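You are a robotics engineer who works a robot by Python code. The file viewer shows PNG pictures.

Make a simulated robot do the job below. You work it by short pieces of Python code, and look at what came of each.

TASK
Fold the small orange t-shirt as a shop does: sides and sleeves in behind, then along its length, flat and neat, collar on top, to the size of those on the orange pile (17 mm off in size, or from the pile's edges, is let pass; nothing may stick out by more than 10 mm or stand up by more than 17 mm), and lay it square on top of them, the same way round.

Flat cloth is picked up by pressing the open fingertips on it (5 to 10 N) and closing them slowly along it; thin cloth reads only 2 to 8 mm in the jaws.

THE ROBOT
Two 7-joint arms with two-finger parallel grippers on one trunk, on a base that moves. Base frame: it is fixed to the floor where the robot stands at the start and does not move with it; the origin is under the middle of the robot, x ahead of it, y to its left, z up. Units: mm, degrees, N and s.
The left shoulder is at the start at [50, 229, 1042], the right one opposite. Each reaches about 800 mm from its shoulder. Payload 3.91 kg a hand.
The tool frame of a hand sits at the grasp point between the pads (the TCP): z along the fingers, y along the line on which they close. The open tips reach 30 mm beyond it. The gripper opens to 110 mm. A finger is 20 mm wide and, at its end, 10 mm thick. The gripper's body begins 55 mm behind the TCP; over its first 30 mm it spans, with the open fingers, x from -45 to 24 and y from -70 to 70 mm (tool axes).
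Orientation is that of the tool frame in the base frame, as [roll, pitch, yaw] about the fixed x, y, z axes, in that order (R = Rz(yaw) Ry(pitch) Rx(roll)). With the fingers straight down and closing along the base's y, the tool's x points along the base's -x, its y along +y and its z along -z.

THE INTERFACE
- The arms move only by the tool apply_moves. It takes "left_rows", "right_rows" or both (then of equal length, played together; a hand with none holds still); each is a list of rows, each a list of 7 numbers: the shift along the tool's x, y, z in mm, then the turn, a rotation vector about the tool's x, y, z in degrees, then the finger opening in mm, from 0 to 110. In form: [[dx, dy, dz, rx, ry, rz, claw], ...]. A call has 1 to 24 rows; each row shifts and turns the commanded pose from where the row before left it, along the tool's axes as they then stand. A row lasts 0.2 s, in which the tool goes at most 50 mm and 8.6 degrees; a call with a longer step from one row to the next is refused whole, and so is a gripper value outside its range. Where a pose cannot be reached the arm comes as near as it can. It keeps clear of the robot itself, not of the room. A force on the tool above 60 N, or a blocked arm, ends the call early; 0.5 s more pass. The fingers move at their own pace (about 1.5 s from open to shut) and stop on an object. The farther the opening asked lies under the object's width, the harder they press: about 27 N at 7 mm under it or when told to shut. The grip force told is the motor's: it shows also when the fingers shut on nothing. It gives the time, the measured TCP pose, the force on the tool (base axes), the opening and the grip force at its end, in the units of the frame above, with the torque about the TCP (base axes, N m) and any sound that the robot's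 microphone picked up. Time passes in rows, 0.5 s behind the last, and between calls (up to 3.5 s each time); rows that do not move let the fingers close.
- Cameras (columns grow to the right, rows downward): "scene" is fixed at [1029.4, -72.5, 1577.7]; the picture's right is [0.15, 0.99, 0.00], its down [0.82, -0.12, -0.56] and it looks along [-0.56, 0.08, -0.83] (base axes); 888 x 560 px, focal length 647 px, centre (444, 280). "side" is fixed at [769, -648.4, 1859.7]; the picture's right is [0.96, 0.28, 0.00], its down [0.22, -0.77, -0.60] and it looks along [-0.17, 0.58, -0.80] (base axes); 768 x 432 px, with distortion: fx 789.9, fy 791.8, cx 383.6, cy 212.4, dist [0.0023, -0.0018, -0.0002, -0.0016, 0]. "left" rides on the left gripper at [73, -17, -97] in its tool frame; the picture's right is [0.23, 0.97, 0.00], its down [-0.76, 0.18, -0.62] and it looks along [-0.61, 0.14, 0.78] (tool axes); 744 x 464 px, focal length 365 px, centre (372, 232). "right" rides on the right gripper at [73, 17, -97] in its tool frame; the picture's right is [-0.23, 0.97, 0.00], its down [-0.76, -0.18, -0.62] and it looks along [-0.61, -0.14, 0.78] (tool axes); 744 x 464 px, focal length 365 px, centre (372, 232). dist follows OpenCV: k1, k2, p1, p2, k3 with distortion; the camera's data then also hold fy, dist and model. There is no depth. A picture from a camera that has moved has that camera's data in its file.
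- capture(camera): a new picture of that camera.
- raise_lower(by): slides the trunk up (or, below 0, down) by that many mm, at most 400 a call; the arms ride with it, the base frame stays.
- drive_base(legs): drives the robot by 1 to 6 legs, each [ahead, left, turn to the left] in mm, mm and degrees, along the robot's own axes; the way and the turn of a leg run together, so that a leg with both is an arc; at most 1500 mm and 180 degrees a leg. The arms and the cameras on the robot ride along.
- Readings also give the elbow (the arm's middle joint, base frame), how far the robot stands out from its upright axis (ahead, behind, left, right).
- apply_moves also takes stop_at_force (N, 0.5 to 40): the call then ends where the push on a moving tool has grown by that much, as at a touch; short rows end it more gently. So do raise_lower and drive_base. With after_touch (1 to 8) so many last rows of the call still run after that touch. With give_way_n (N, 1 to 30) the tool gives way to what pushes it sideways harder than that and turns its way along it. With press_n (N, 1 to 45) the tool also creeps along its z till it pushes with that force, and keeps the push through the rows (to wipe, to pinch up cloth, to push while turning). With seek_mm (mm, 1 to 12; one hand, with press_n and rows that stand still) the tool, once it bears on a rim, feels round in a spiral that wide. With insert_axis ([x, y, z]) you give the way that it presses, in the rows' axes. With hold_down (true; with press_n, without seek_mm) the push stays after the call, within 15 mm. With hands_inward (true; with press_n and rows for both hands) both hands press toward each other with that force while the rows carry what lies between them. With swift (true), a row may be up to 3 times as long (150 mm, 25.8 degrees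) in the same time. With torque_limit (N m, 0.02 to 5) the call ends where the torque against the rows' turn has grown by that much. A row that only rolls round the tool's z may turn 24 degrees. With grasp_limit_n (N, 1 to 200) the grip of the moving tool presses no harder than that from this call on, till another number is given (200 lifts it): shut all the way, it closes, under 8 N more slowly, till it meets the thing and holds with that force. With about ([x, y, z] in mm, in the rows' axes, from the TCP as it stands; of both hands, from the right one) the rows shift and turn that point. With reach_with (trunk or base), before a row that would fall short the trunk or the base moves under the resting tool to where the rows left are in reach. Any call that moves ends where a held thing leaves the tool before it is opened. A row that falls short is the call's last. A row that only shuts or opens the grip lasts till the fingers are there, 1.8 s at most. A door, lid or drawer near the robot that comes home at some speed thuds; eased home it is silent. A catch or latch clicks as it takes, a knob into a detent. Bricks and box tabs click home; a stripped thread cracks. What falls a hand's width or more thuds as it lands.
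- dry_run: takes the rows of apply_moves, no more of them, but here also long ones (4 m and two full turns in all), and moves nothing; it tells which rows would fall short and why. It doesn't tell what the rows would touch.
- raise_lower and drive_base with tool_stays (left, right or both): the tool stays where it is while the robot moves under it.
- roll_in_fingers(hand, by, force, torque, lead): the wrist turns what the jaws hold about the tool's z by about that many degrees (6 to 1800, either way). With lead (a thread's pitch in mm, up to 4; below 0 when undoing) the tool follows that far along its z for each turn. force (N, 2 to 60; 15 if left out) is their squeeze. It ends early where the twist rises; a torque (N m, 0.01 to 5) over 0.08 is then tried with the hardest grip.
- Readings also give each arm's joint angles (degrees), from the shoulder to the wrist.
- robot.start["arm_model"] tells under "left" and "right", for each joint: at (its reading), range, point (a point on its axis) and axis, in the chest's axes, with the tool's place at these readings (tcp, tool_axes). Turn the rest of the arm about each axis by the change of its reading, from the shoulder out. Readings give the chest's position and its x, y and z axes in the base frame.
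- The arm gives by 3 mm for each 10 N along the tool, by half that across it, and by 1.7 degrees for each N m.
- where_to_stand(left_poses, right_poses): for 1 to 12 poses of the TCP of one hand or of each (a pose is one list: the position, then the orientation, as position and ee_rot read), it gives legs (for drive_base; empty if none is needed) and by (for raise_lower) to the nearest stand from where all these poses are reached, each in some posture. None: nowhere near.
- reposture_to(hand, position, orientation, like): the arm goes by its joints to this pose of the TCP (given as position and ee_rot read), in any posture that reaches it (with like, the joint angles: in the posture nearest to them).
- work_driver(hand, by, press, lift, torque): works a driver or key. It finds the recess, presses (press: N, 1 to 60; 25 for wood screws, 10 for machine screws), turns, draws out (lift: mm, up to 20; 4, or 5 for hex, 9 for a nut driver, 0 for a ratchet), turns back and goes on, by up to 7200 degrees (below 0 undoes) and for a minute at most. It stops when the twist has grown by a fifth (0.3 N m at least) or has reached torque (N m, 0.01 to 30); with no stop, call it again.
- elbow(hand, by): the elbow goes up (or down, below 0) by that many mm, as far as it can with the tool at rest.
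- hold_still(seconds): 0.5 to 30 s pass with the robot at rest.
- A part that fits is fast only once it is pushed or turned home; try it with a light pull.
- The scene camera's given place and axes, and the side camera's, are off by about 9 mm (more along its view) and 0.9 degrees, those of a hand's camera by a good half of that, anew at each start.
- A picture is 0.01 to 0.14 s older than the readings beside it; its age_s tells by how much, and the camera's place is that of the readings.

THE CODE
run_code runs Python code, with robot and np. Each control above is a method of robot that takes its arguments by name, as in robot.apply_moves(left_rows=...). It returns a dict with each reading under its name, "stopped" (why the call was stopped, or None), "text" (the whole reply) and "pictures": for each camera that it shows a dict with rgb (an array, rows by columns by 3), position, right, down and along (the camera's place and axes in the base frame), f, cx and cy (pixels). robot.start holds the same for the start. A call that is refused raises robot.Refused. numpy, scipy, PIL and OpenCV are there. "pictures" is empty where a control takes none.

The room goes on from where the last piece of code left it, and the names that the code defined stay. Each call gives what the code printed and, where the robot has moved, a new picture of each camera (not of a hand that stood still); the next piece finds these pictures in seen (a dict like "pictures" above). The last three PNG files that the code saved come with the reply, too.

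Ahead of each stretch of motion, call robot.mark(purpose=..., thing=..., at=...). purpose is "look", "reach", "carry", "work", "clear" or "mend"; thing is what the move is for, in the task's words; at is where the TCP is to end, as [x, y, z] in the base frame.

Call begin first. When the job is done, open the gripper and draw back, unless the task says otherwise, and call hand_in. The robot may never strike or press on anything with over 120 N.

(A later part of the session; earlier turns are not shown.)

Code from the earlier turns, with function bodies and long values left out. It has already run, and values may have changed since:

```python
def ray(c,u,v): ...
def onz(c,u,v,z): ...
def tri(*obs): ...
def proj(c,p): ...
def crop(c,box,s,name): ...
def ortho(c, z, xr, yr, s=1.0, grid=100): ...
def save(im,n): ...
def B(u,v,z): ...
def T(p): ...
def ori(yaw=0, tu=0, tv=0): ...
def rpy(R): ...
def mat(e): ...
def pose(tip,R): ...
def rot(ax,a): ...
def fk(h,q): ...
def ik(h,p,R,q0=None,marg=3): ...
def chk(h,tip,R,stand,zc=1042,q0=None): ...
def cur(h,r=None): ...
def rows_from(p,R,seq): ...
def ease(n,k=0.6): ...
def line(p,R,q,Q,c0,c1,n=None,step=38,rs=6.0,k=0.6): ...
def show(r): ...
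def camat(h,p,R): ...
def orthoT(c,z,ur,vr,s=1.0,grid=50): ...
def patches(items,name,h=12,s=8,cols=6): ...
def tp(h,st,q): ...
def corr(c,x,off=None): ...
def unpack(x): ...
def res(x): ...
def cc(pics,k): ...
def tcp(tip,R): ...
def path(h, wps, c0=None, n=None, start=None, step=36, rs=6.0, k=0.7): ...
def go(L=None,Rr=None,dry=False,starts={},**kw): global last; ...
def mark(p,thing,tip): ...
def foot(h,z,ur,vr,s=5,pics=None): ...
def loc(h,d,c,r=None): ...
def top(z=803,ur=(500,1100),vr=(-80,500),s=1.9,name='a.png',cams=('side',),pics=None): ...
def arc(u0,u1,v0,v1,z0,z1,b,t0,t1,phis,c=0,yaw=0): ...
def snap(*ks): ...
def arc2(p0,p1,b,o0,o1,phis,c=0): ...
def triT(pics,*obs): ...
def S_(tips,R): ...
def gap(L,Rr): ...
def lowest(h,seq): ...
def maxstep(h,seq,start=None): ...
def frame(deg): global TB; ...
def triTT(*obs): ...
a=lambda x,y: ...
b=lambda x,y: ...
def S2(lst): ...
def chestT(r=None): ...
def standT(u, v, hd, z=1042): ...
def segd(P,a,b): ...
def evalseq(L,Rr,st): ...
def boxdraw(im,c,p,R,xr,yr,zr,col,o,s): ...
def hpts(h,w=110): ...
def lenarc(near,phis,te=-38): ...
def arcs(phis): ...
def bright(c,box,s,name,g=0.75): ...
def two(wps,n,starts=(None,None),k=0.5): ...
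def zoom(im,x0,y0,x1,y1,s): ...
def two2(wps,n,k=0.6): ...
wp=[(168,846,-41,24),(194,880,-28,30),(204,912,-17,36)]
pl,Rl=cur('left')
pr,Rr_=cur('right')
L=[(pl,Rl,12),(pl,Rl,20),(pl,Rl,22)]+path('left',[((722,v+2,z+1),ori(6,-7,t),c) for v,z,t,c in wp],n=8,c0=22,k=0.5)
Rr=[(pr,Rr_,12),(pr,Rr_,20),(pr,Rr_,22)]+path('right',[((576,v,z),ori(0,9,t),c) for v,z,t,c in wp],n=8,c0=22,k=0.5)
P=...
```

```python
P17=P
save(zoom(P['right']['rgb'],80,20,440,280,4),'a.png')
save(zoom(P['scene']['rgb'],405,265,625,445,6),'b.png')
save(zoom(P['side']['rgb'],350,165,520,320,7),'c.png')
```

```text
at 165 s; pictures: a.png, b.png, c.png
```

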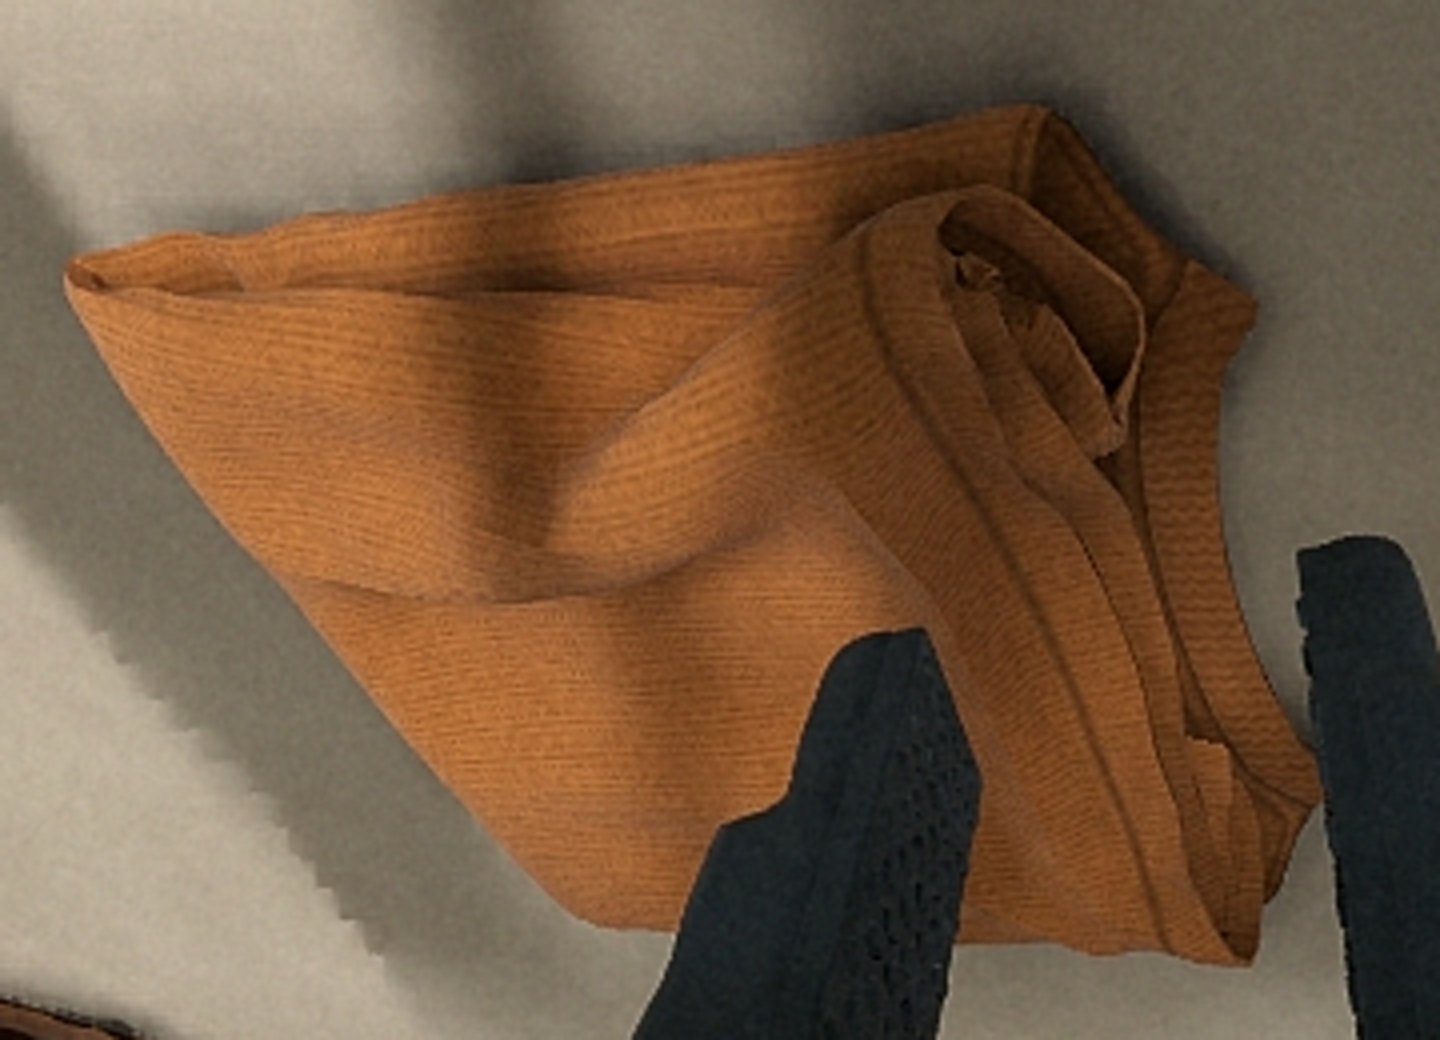

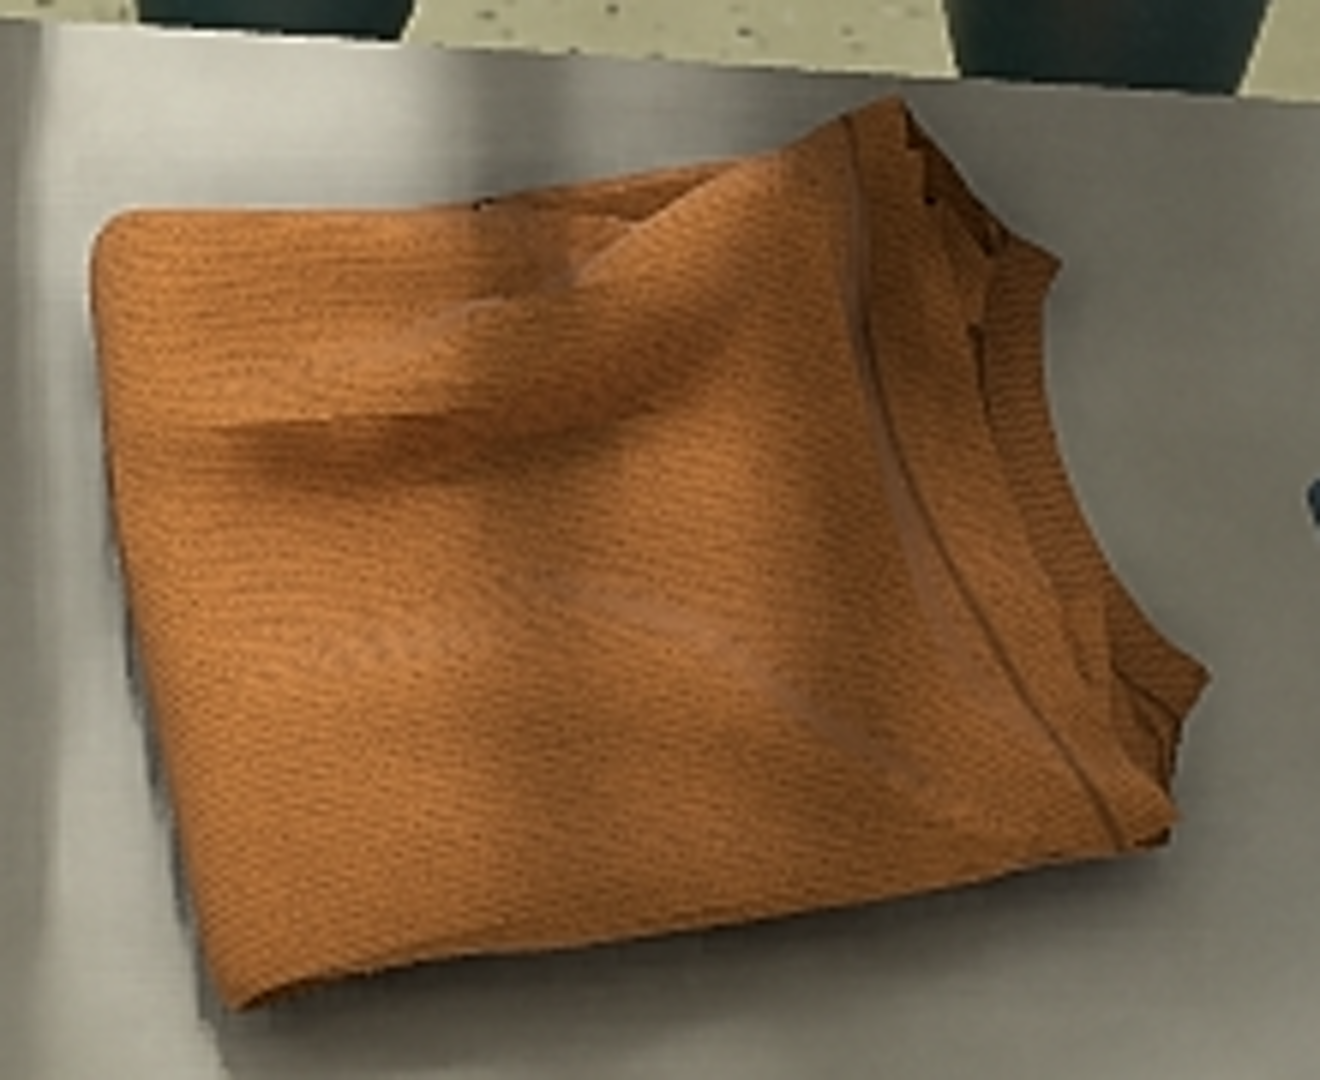

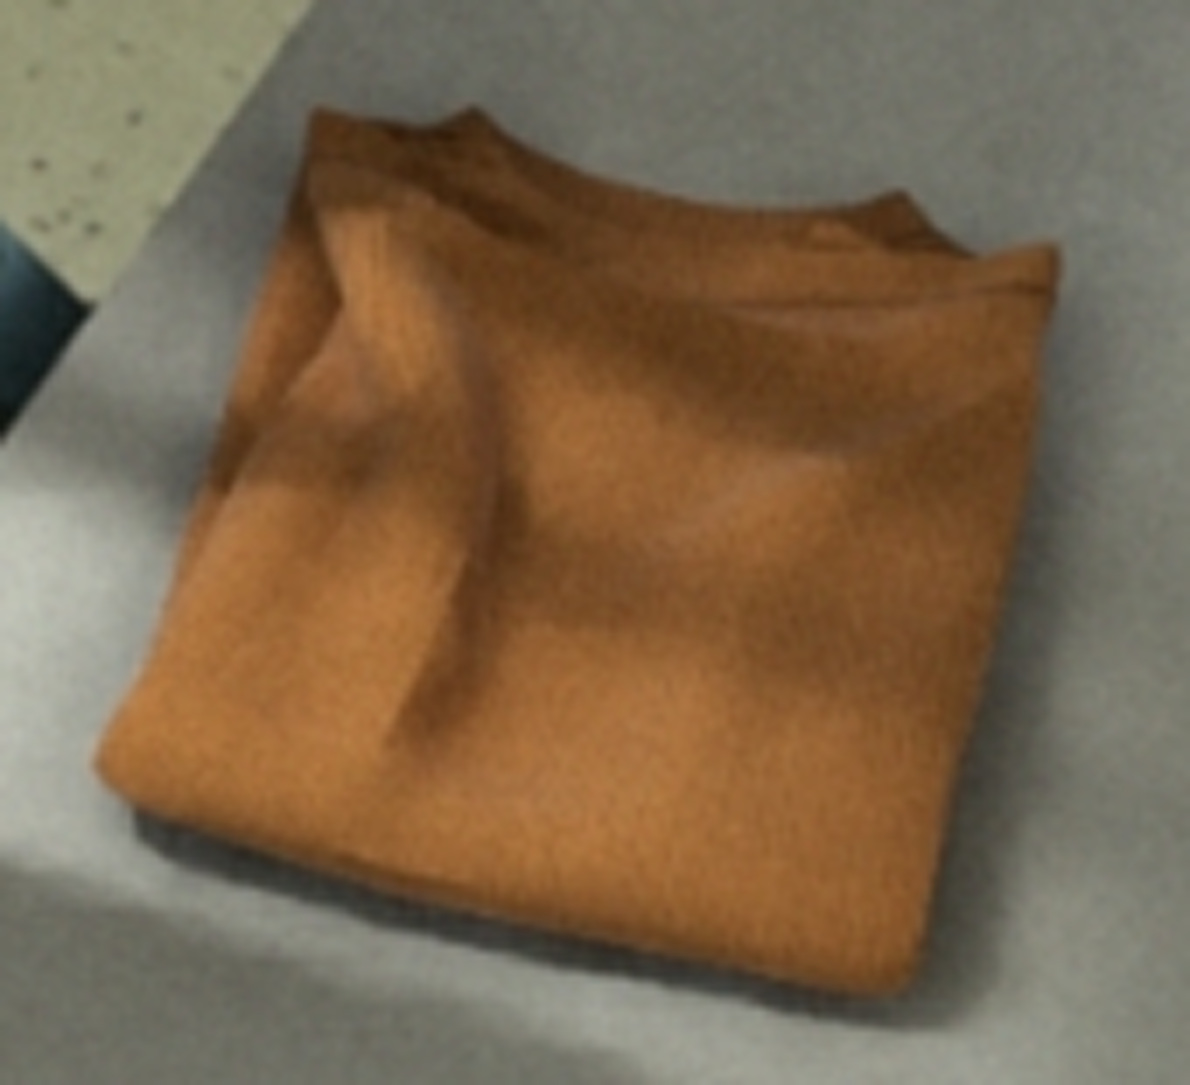

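```python
def S(x,y): return ('scene',405+(x+.5)/6-.5,265+(y+.5)/6-.5)
def D(x,y): return ('side',350+(x+.5)/7-.5,165+(y+.5)/7-.5)
def Rc(x,y): return ('right',80+(x+.5)/4-.5,20+(y+.5)/4-.5)
for n,o in dict(nearhem=(S(897,98),D(318,108),Rc(960,195)),farhem=(S(1178,815),D(1058,245),Rc(1235,960)),tipN=(S(1061,262),D(474,106),Rc(1257,303)),tipF=(S(1211,678),D(902,190)),kink=(S(565,285),D(385,400),Rc(548,540)),crease=(S(400,413),D(452,600),Rc(450,600)),foldN=(S(105,225),D(98,765),Rc(68,285)),foldF=(S(235,1005),D(905,985),Rc(590,922)),hemstitchN=(S(848,118),D(308,158),Rc(868,240)),loop=(S(990,255),Rc(1140,325))).items():
    print(n,triT(P17,*o))
```

```text
nearhem (array([561.4, 156.2, 828.7]), [1.8, 0.7, 1.2])
farhem (array([740.3, 165.8, 824.6]), [1.3, 0.8, 2.0])
tipN (array([594.1, 189. , 802. ]), [0.5, 0.5, 0.3])
tipF (array([700.8, 192.8, 799.3]), [0.4, 0.4])
kink (array([604.6,  66.2, 843.6]), [2.0, 3.8, 2.9])
crease (array([627.6,  24.1, 834.4]), [0.4, 0.5, 0.4])
foldN (array([562.3, -30.7, 821.8]), [0.5, 1.9, 2.2])
foldF (array([748.2, -31.2, 816.4]), [1.6, 5.8, 7.1])
hemstitchN (array([564.9, 141.3, 830. ]), [0.3, 1.6, 1.3])
loop (array([593.6, 171.1, 808.4]), [0.2, 0.2])
at 165 s; pictures: none, as the robot has not moved
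```

```python
np.set_printoptions(linewidth=200,suppress=True)
st=(265,207.5,-13.7)
for lp,lo_ in [((682,30,812),(0,0,0)),((685,30,812),(0,-8,0)),((685,35,812),(15,0,0)),((690,40,812),(30,0,0))]:
  for tu in (30,40):
    Ls=S2([(*lp,76,*lo_)]*3)
    Rs=S2([(u,88,815,24,0,tu,0) for u in (642,600,552)])
    print(lp,lo_,tu,gap(Ls,Rs),lowest('right',Rs));print(evalseq(Ls,Rs,st).round(0))
```

```text
(682, 30, 812) (0, 0, 0) 30 [ 1. 20. 54.] [810. 810. 810.]
[[  0.   0.  40.  21.   1.  89. -92. -79.  74.  72.]
 [  0.   0.  77.  53.  20.  50. -92. -68.  73.  70.]
 [  0.  14.  97.  78.  54.   8. -92. -60.  73.  74.]]
(682, 30, 812) (0, 0, 0) 40 [ 8. 39. 67.] [808.6 808.6 808.6]
[[  0.   0.  69.  33.   8.  59. -92. -70.  74.  78.]
 [  0.   0.  93.  65.  39.  22. -92. -58.  73.  79.]
 [  0.  32.  87.  72.  67. -20. -92. -51.  73.  84.]]
(685, 30, 812) (0, -8, 0) 30 [ 8. 42. 74.] [810. 810. 810.]
[[   0.    0.   65.   35.    8.   89.  -99.  -79.   78.   72.]
 [   0.    0.  104.   70.   42.   50. -100.  -68.   78.   70.]
 [   0.   14.  129.   95.   74.    8. -100.  -60.   78.   74.]]
(685, 30, 812) (0, -8, 0) 40 [27. 55. 88.] [808.6 808.6 808.6]
[[   0.    0.   99.   52.   27.   59.  -99.  -70.   78.   78.]
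 [   0.    0.  126.   84.   55.   22. -100.  -58.   78.   79.]
 [   0.   32.  119.   87.   88.  -20. -100.  -51.   78.   84.]]
(685, 35, 812) (15, 0, 0) 30 [ 6. 26. 67.] [810. 810. 810.]
[[  0.   0.  43.  33.   6.  89. -77. -79.  73.  72.]
 [  0.   0.  81.  62.  26.  50. -77. -68.  73.  70.]
 [  0.  14. 101.  86.  67.   8. -77. -60.  73.  74.]]
(685, 35, 812) (15, 0, 0) 40 [14. 44. 82.] [808.6 808.6 808.6]
[[  0.   0.  72.  39.  14.  59. -77. -70.  73.  78.]
 [  0.   0.  98.  72.  44.  22. -77. -58.  73.  79.]
 [  0.  32.  91.  77.  82. -20. -77. -51.  73.  84.]]
(690, 40, 812) (30, 0, 0) 30 [ 7. 41. 84.] [810. 810. 810.]
[[  0.   0.  48.  44.   7.  89. -63. -79.  72.  72.]
 [  0.   0.  85.  78.  41.  50. -63. -68.  73.  70.]
 [  0.  14. 107.  99.  84.   8. -63. -60.  73.  74.]]
(690, 40, 812) (30, 0, 0) 40 [ 8. 48. 95.] [808.6 808.6 808.6]
[[  0.   0.  77.  55.   8.  59. -63. -70.  72.  78.]
 [  0.   0. 103.  84.  48.  22. -63. -58.  73.  79.]
 [  0.  32.  97.  89.  95. -20. -63. -51.  73.  84.]]
at 165 s; pictures: none, as the robot has not moved
```

```python
L=path('left',[((708,125,885),ori(3,-8,-8),60),((690,34,830),ori(0,-9,0),76)],n=9,k=0.6)
Rr=path('right',[((600,145,892),ori(0,22,-8),28),((636,90,858),ori(0,36,0),24)],n=9,k=0.6)
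print(gap(L,Rr),lowest('right',Rr),lowest('left',L));print(evalseq(L,Rr,st).round(0))
mark('reach','small orange t-shirt: pin it to smooth the ridge',(690,34,830))
go(L,Rr,dry=True)
```

```text
[38. 35. 31. 27. 24. 24. 27. 23. 20.] [902.1 899.  894.4 888.3 880.9 872.4 864.  856.9 852.1] [901.2 896.2 888.9 879.8 868.9 856.8 845.  835.1 828.4]
[[   0.    0.   87.   60.   38.   47. -104.  -90.   74.   86.]
 [   0.    0.   89.   64.   35.   45. -104.  -89.   73.   80.]
 [   0.    0.   93.   67.   31.   45. -102.  -87.   74.   76.]
 [   0.    0.   95.   70.   27.   46. -101.  -84.   75.   71.]
 [   0.    0.   98.   73.   24.   51. -100.  -80.   76.   68.]
 [   0.    0.   98.   74.   24.   54. -100.  -76.   77.   67.]
 [   0.    0.   96.   73.   27.   57. -100.  -73.   78.   66.]
 [   0.    0.   94.   71.   23.   61. -101.  -71.   79.   67.]
 [   0.    0.   91.   70.   20.   64. -101.  -70.   80.   67.]]
DRY: every row is in reach
at 165 s; pictures: scene, side
```

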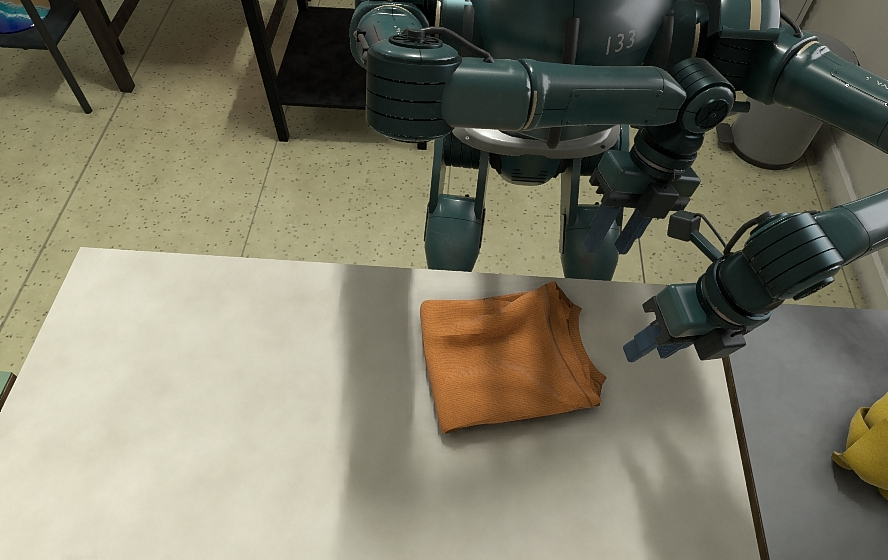

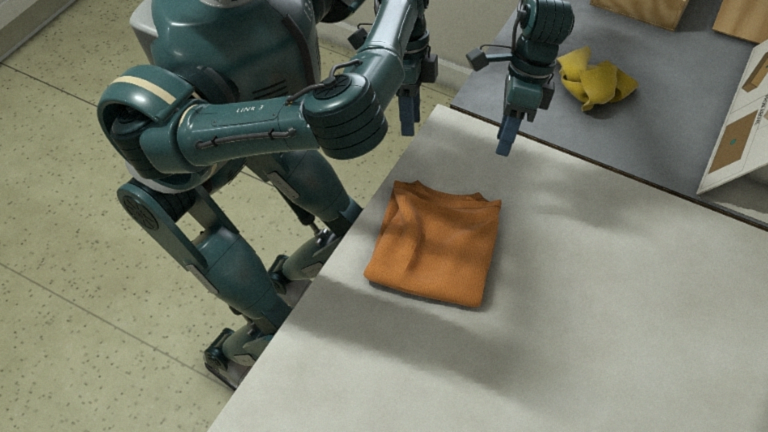

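```python
Rr=path('right',[((598,145,890),ori(0,23,-8),28),((632,92,850),ori(0,37,0),24)],n=9,k=0.6)
g=gap(S2([(687,34,810,76,0,-9,0)]),Rr[-1:]);print(gap(L,Rr),g)
if g[0]>=14 and go(L,Rr):
    mark('work','small orange t-shirt: hold it down',(687,34,811))
    last=robot.apply_moves(left_rows=[[0,0,0,0,0,0,76]]*7,press_n=4,hold_down=True);show(last)
```

```text
[38. 37. 34. 30. 29. 29. 31. 32. 29.] [15.]
t 167.3 stopped None
left tip [689.7  33.8 829.3] z [-0.16 -0.01 -0.99] y [ 0.    1.   -0.01] F [ 0.1 -0.2  0.3] w 74.5 g 0.1 q [95.5, 0.7, -97.4, 69.9, -73.3, 86.0, -98.6]
right tip [631.7  91.9 849.2] z [ 0.6 -0.  -0.8] y [0.01 1.   0.  ] F [ 0.3 -0.3  0.2] w 23.7 g 0.1 q [108.7, 21.9, -109.8, 135.5, -124.3, 77.0, -72.1]
chest [ 265.1  207.8 1042.5]
  > left joints allow a turn about the tool's z of: [70.0, -290.0]
  > right joints allow a turn about the tool's z of: [280.0, -150.0]
t 169.2 stopped None
left tip [688.3  33.6 819.2] z [-0.15  0.   -0.99] y [0. 1. 0.] F [-0.  -0.1  0.6] w 74.3 g 0.0 q [94.7, 0.3, -98.1, 69.9, -73.9, 85.4, -98.3]
right tip [631.7  91.8 849.4] z [ 0.6 -0.  -0.8] y [0.01 1.   0.  ] F [ 0.4 -0.4  0.2] w 23.7 g 0.0 q [108.7, 21.8, -109.7, 135.4, -124.2, 77.0, -72.1]
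chest [ 265.1  207.7 1042.5]
  > left joints allow a turn about the tool's z of: [70.0, -290.0]
at 169 s; pictures: scene, right, left, side
```

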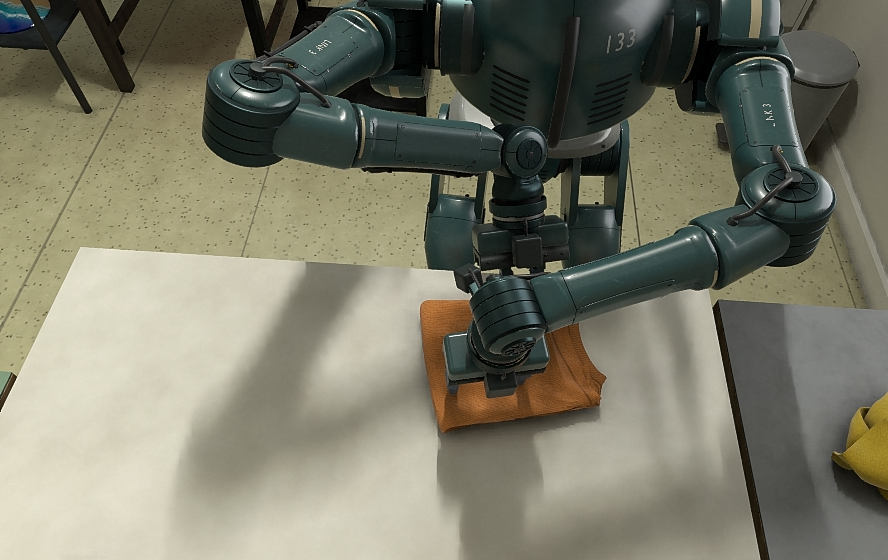

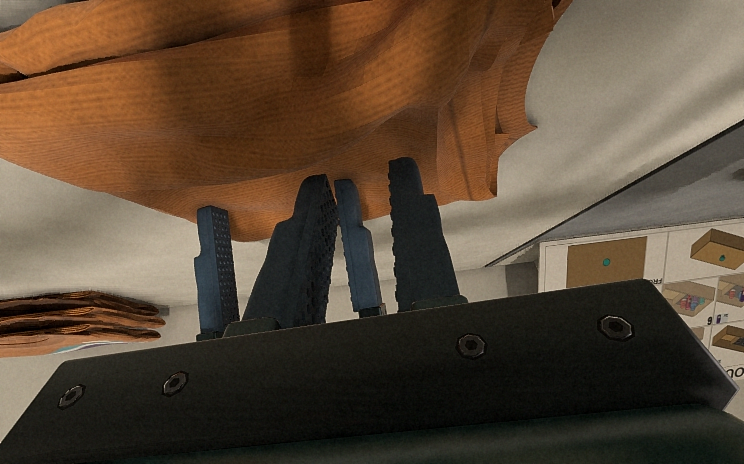

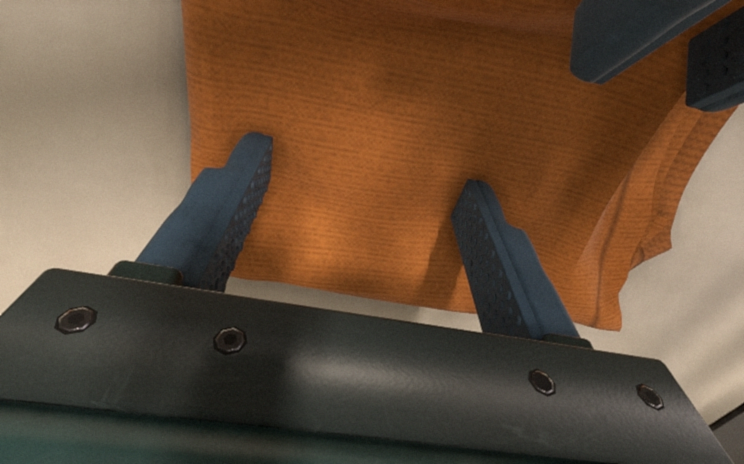

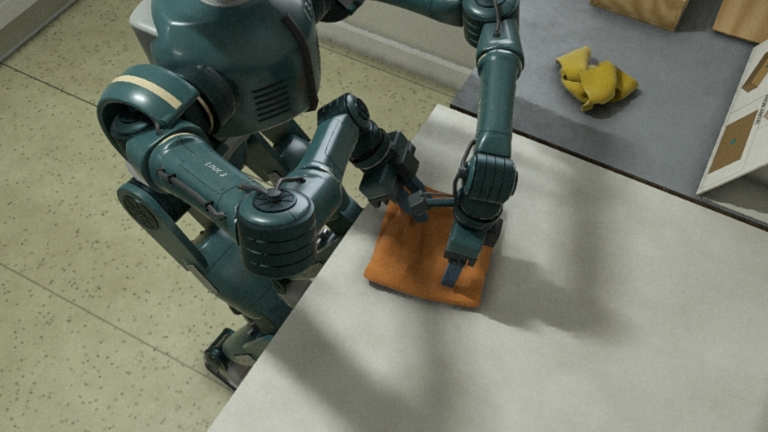

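```python
last=robot.apply_moves(left_rows=[[0,0,2,0,0,0,76]]*2+[[0,0,0,0,0,0,76]]*8,press_n=4,hold_down=True);show(last)
```

```text
t 171.5 stopped None
left tip [687.5  33.5 813.1] z [-0.15  0.   -0.99] y [0. 1. 0.] F [ 0.7 -0.3  4.1] w 74.3 g 0.0 q [94.2, 0.3, -98.5, 70.0, -74.4, 84.9, -98.1]
right tip [631.6  91.9 849.4] z [ 0.6 -0.  -0.8] y [0.01 1.   0.  ] F [ 0.5 -0.3  0.2] w 23.7 g 0.1 q [108.7, 21.8, -109.7, 135.4, -124.2, 77.0, -72.1]
chest [ 265.   207.8 1042.5]
  > left joints allow a turn about the tool's z of: [70.0, -290.0]
at 172 s; pictures: scene, left, side
```

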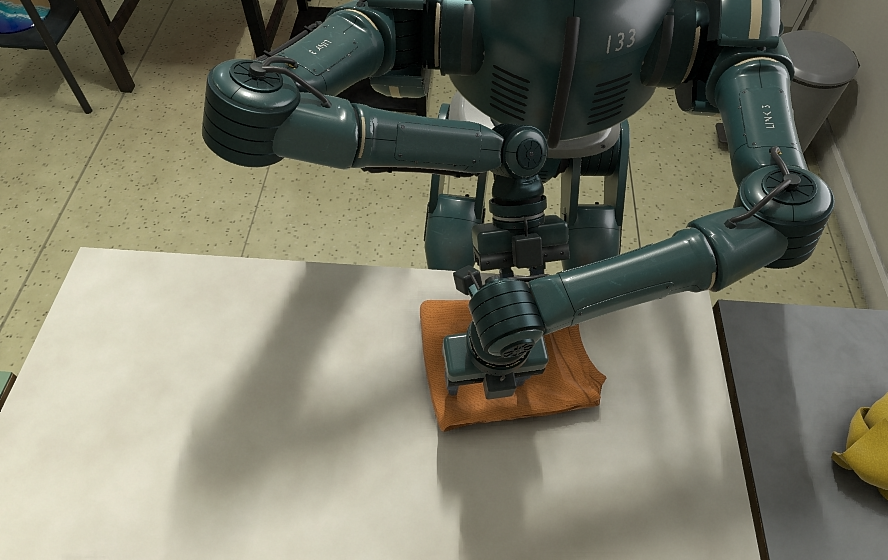

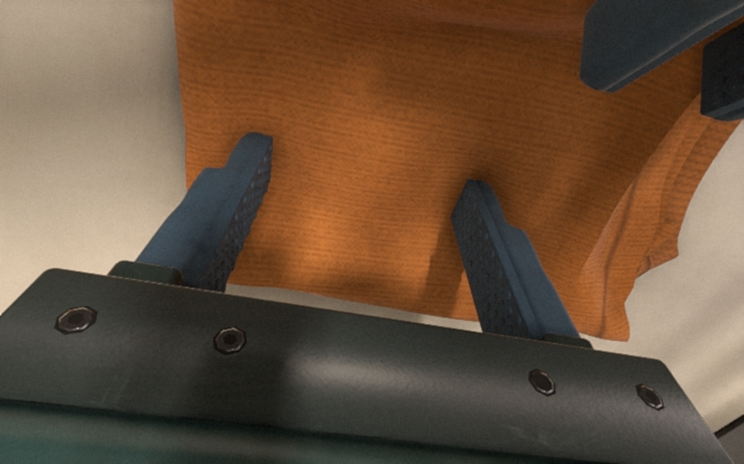

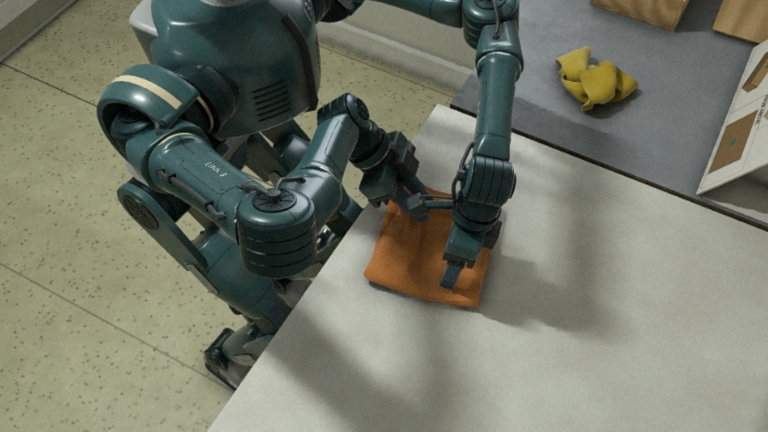

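```python
Rr=S2([(640,92,838,24,0,38),(644,92,826,24,0,38),(640,92,823,24,0,37),(631,92,822.5,24,0,35.5),(621,92,822,24,0,33.5),(611,92,821.5,24,0,31.5),(601,92,821,24,0,29),(591,92,820,24,0,26.5),(581,92,819,24,0,24),(572,92,818.5,24,0,21.5),(563,92,819,24,0,19),(555,91,826,24,0,16),(549,88,842,24,0,12),(546,84,862,24,0,8)])
Ls=[(*cur('left'),76)]*len(Rr)
print(gap(Ls,Rr),lowest('right',Rr))
mark('work','small orange t-shirt: smooth the ridge out',(546,84,862))
if gap(Ls,Rr).min()>=14 and go(None,Rr,stop_at_force=7):
    P=snap('scene','side','left','right')
    save(np.hstack([orthoT(cc(P,k),815,(480,820),(-140,260),2.4) for k in ('scene','side')]),'a.png')
```

```text
[19. 23. 26. 31. 35. 39. 42. 45. 48. 51. 53. 52. 47. 41.] [831.8 819.8 817.  816.7 816.5 816.3 816.2 815.5 814.9 814.8 815.7 823.2 839.9 860.6]
t 178.0 stopped None
left tip [687.5  33.4 813.3] z [-0.15  0.   -0.99] y [0. 1. 0.] F [ 0.5 -0.3  3.4] w 74.3 g 0.1 q [94.2, 0.3, -98.4, 70.0, -74.3, 84.9, -98.1]
right tip [546.3  83.7 862.2] z [ 0.14 -0.   -0.99] y [-0.01  1.   -0.  ] F [ 0.6 -0.4  0.2] w 23.7 g 0.1 q [111.4, 26.6, -100.4, 132.6, -84.3, 77.0, -89.8]
chest [ 265.   207.8 1042.1]
  > right joints allow a turn about the tool's z of: [330.0, -80.0]
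at 178 s; pictures: scene, right, side, a.png
```

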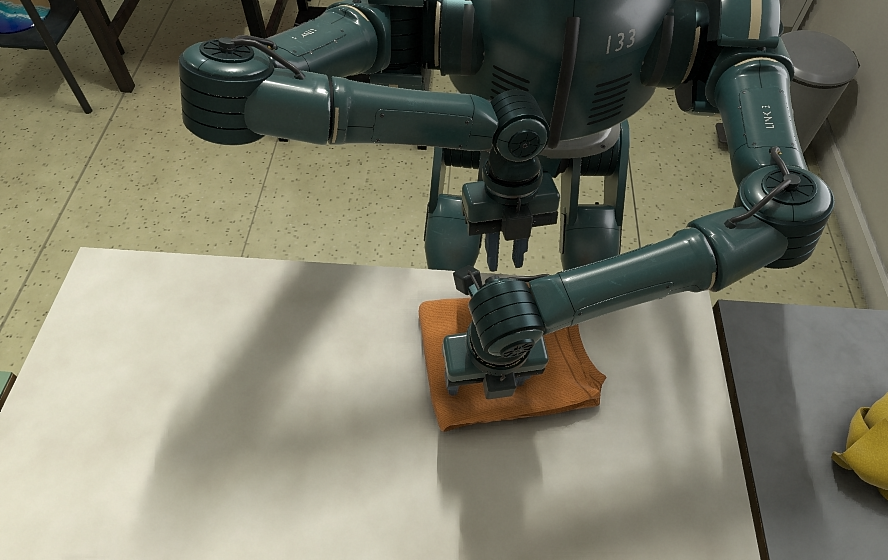

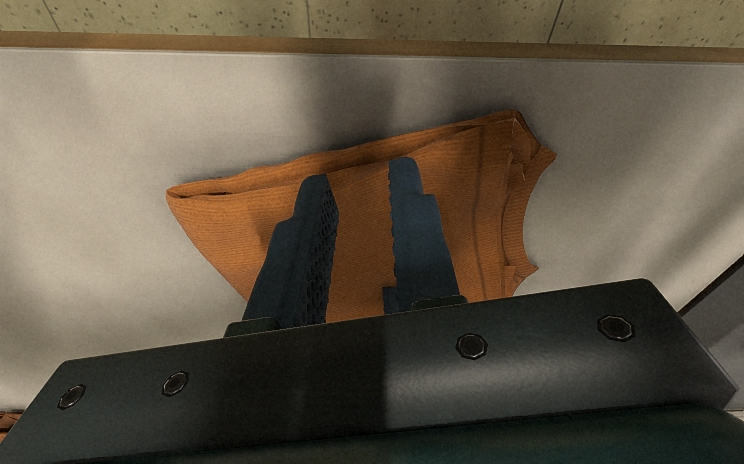

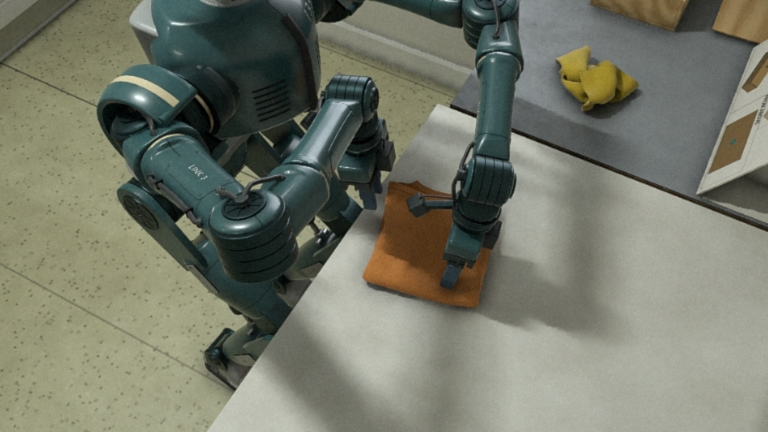

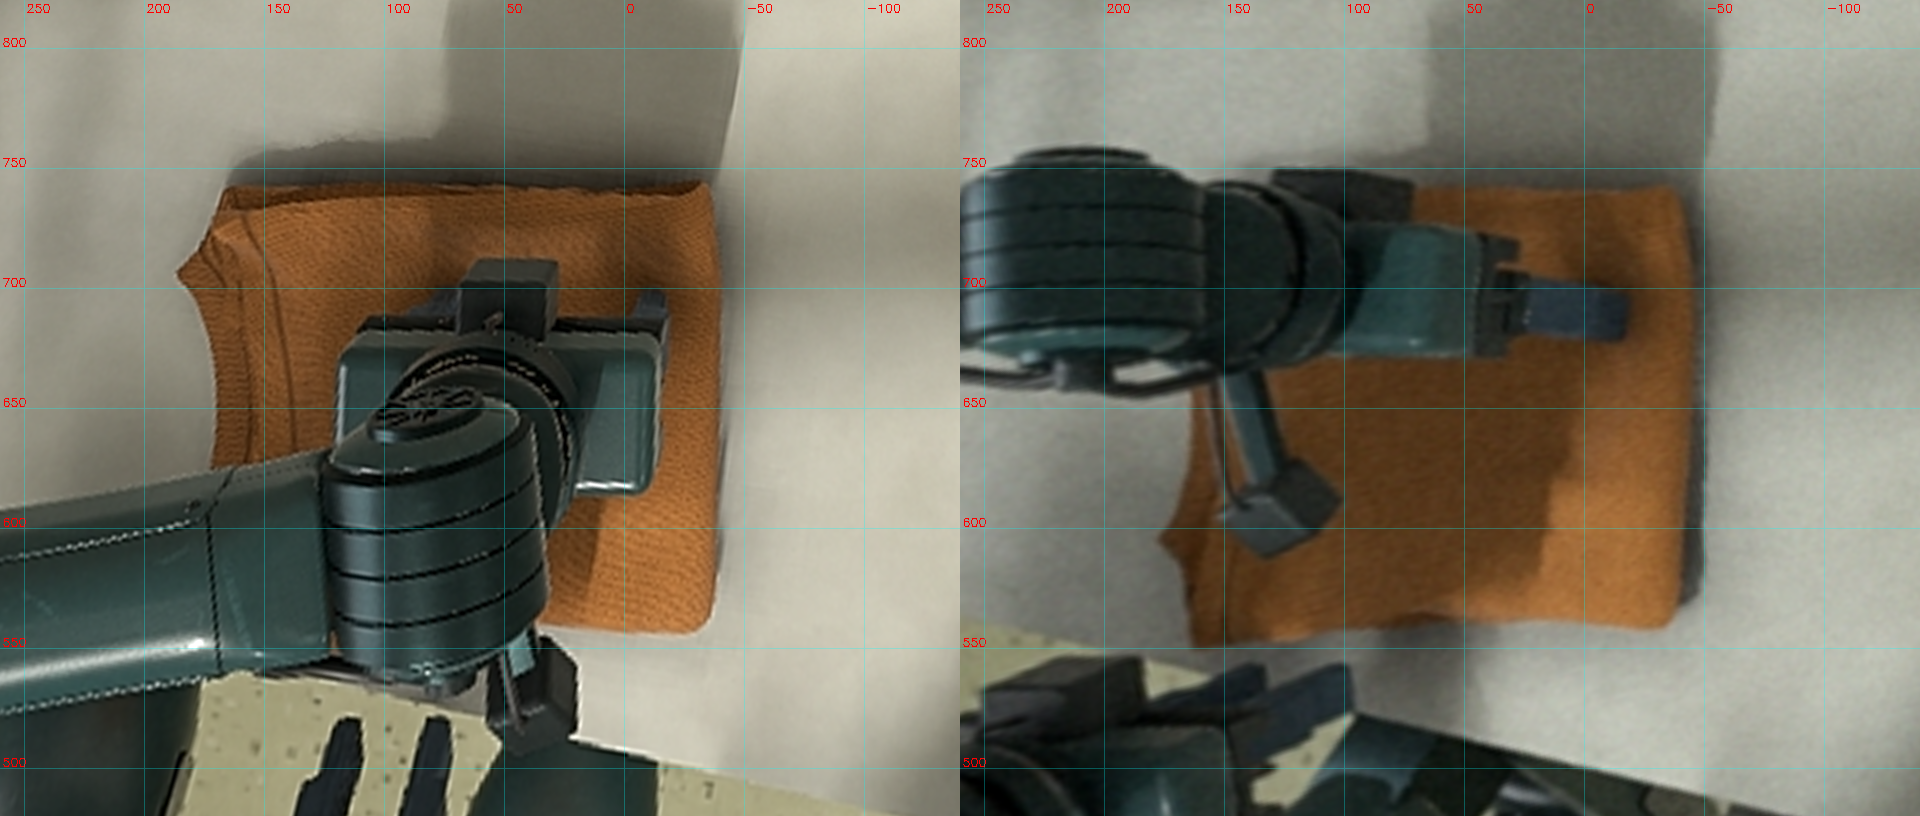

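```python
P18=P
save(zoom(P['right']['rgb'],400,90,580,230,7),'a.png')
save(zoom(P['side']['rgb'],350,165,520,320,7),'c.png')
save(np.hstack([orthoT(cc(P,'right'),z,(520,640),(-50,210),3.6,grid=10) for z in (806,818)]),'b.png')
```

```text
at 178 s; pictures: a.png, c.png, b.png
```

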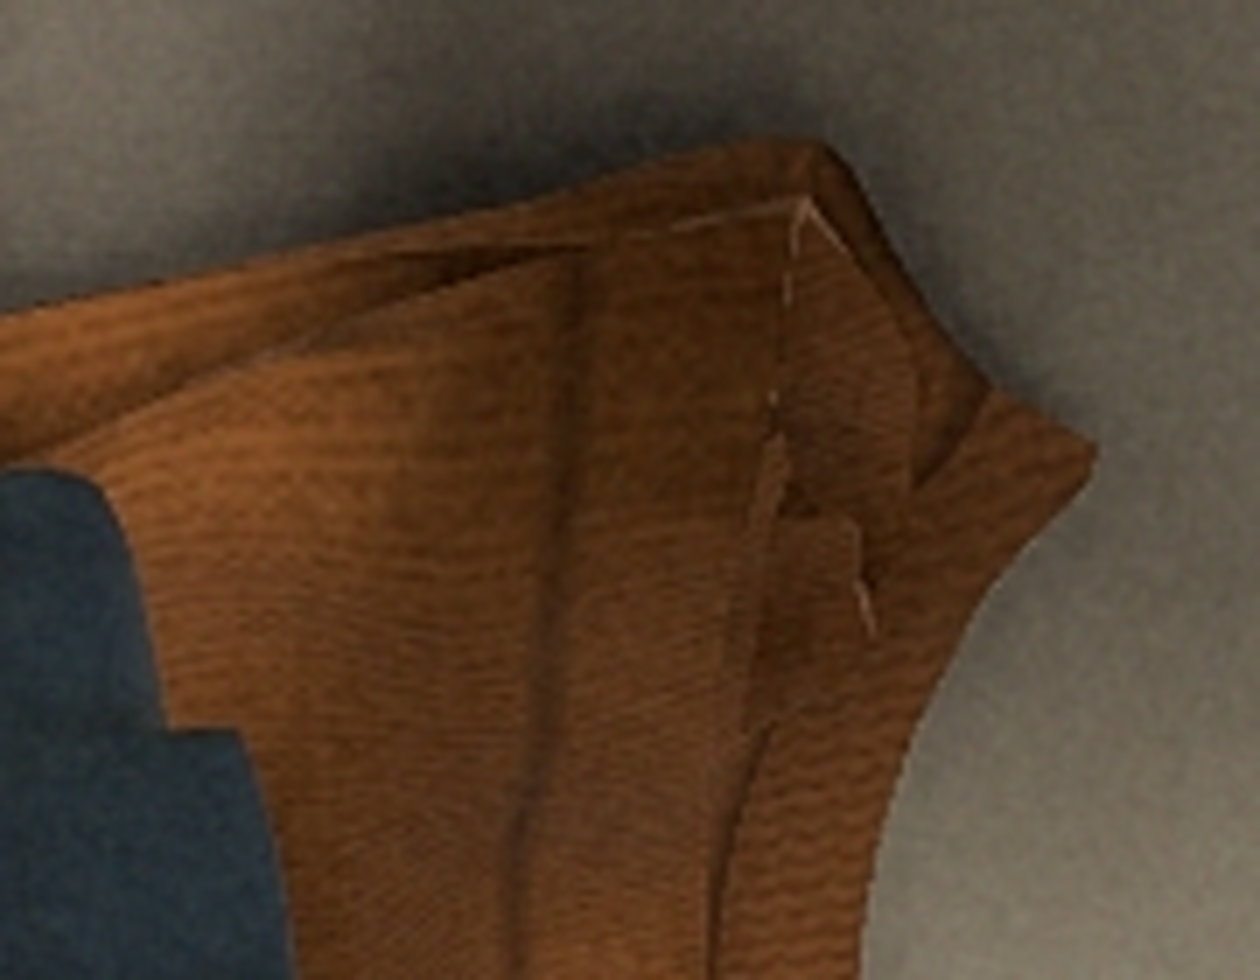

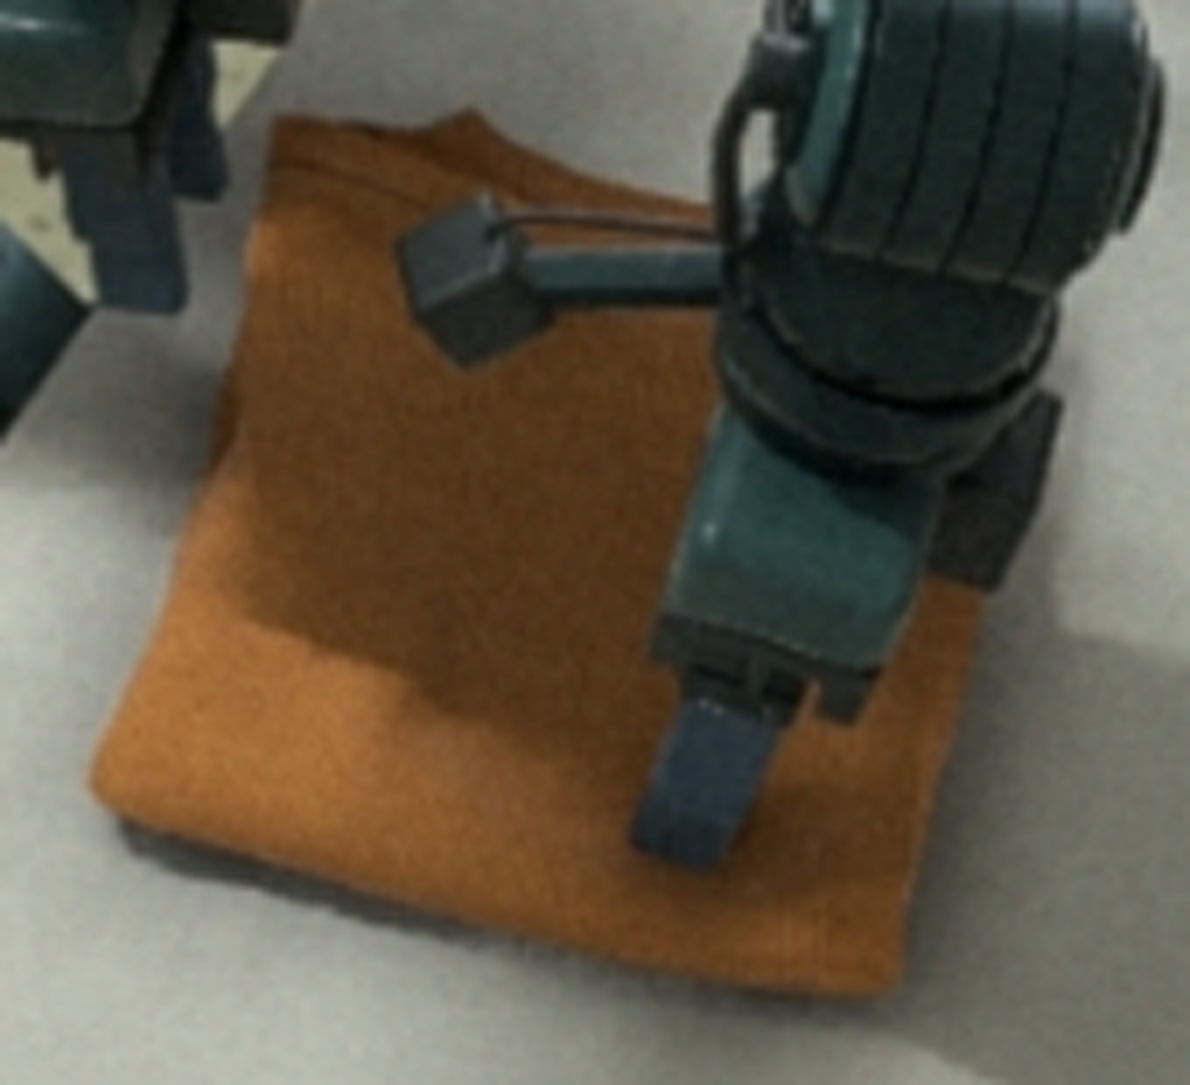

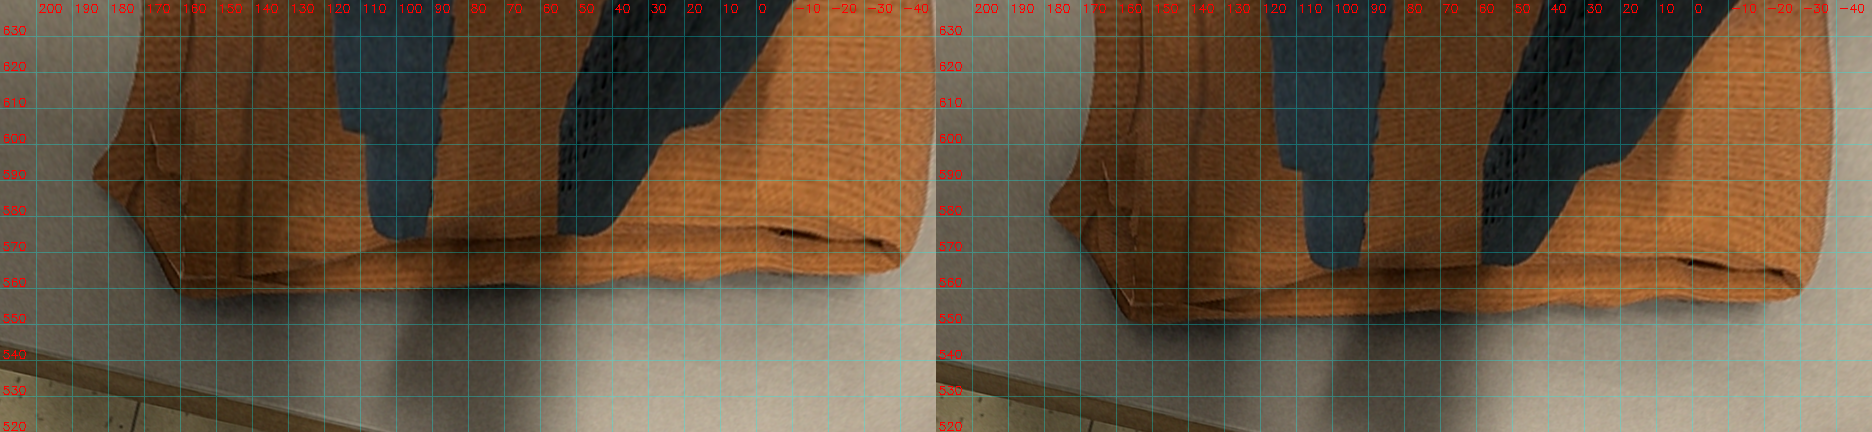

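```python
def Rz(x,y): return ('right',400+(x+.5)/7-.5,90+(y+.5)/7-.5)
print('hem corner',triT(P18,Rz(806,198),D(274,116)))
print('hem stitch',triT(P18,Rz(578,247),D(268,165)))
print('collar tip',triT(P18,Rz(1099,452),D(472,106)))
c=cc(P18,'right')
for z in(803,806,809): print('shoulder',z,T(onz(c,*Rz(815,140)[1:],z)).round(1))
print('foldN',triT(P18,('right',167,191),D(88,780)))
```

```text
hem corner (array([551.3, 154.1, 825.1]), [0.5, 0.5])
hem stitch (array([553.2, 140.2, 823.1]), [0.8, 0.8])
collar tip (array([593.3, 186.5, 803.5]), [0.8, 0.8])
shoulder 803 [560.1 161.2 803. ]
shoulder 806 [558.3 160.2 806. ]
shoulder 809 [556.5 159.2 809. ]
foldN (array([559.4, -31.7, 815.9]), [1.1, 1.1])
at 178 s; pictures: none, as the robot has not moved
```

```python
frame(0);show(last)
for su,sv in[(130,265),(100,265),(70,265),(100,200)]:
  for V0 in (160,120,80):
    Ls=S2([(636,V0+37,813,76,90,0,-20),(550,V0+37,813,76,90,0,-20)])
    Rs=S2([(472,V0,815,60,-90,90,0)]*2)
    print((su,sv),V0,evalseq(Ls,Rs,(su,sv,0)).round(0).tolist())
```

```text
t 178.0 stopped None
left tip [660.  195.3 813.3] z [-0.15 -0.03 -0.99] y [-0.23  0.97  0.  ] F [ 0.6 -0.2  3.4] w 74.3 g 0.1 q [94.2, 0.3, -98.4, 70.0, -74.3, 84.9, -98.1]
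right tip [510.9 210.7 862.2] z [ 0.14  0.03 -0.99] y [-0.24  0.97 -0.  ] F [ 0.7 -0.3  0.2] w 23.7 g 0.1 q [111.4, 26.6, -100.4, 132.6, -84.3, 77.0, -89.8]
chest [ 208.3  264.6 1042.1]
  > right joints allow a turn about the tool's z of: [330.0, -80.0]
(130, 265) 160 [[0.0, 80.0, 139.0, 136.0, 112.0, -45.0, -33.0, 88.0, 56.0, 113.0], [0.0, 80.0, 77.0, 73.0, 35.0, -45.0, -14.0, 88.0, 49.0, 113.0]]
(130, 265) 120 [[0.0, 109.0, 151.0, 142.0, 112.0, -31.0, -32.0, 66.0, 57.0, 113.0], [0.0, 94.0, 62.0, 55.0, 35.0, -31.0, -13.0, 91.0, 50.0, 113.0]]
(130, 265) 80 [[0.0, 0.0, 336.0, 199.0, 112.0, -47.0, -32.0, -160.0, 59.0, -0.0], [0.0, 0.0, 268.0, 154.0, 35.0, -11.0, -12.0, -167.0, 51.0, -105.0]]
(100, 265) 160 [[0.0, 70.0, 154.0, 158.0, 112.0, -17.0, -39.0, 86.0, 60.0, 113.0], [0.0, 70.0, 96.0, 92.0, 35.0, -17.0, -20.0, 86.0, 52.0, 113.0]]
(100, 265) 120 [[0.0, 94.0, 171.0, 161.0, 112.0, -6.0, -38.0, 65.0, 61.0, 113.0], [0.0, 88.0, 90.0, 82.0, 35.0, -9.0, -19.0, 91.0, 53.0, 113.0]]
(100, 265) 80 [[0.0, 0.0, 325.0, 199.0, 112.0, -61.0, -39.0, -153.0, 63.0, 8.0], [0.0, 0.0, 269.0, 154.0, 35.0, 11.0, -19.0, -165.0, 54.0, -101.0]]
(70, 265) 160 [[0.0, 65.0, 192.0, 180.0, 112.0, 12.0, -45.0, 66.0, 64.0, 113.0], [0.0, 67.0, 115.0, 112.0, 35.0, 12.0, -26.0, 78.0, 55.0, 113.0]]
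(70, 265) 120 [[0.0, 81.0, 182.0, 177.0, 112.0, 21.0, -45.0, 65.0, 66.0, 113.0], [0.0, 81.0, 122.0, 102.0, 35.0, 21.0, -25.0, 65.0, 56.0, 113.0]]
(70, 265) 80 [[0.0, 0.0, 297.0, 196.0, 112.0, -73.0, -48.0, -147.0, 69.0, 13.0], [0.0, 0.0, 269.0, 154.0, 35.0, 35.0, -25.0, -162.0, 57.0, -98.0]]
(100, 200) 160 [[0.0, 53.0, 178.0, 174.0, 112.0, -23.0, -42.0, 78.0, 59.0, 113.0], [0.0, 53.0, 117.0, 105.0, 35.0, -23.0, -24.0, 78.0, 52.0, 113.0]]
(100, 200) 120 [[0.0, 61.0, 163.0, 165.0, 112.0, -21.0, -40.0, 83.0, 59.0, 113.0], [0.0, 61.0, 102.0, 101.0, 35.0, -21.0, -22.0, 83.0, 52.0, 113.0]]
(100, 200) 80 [[0.0, 85.0, 174.0, 162.0, 112.0, -14.0, -38.0, 66.0, 60.0, 113.0], [0.0, 76.0, 93.0, 88.0, 35.0, -14.0, -20.0, 88.0, 52.0, 113.0]]
at 178 s; pictures: none, as the robot has not moved
```

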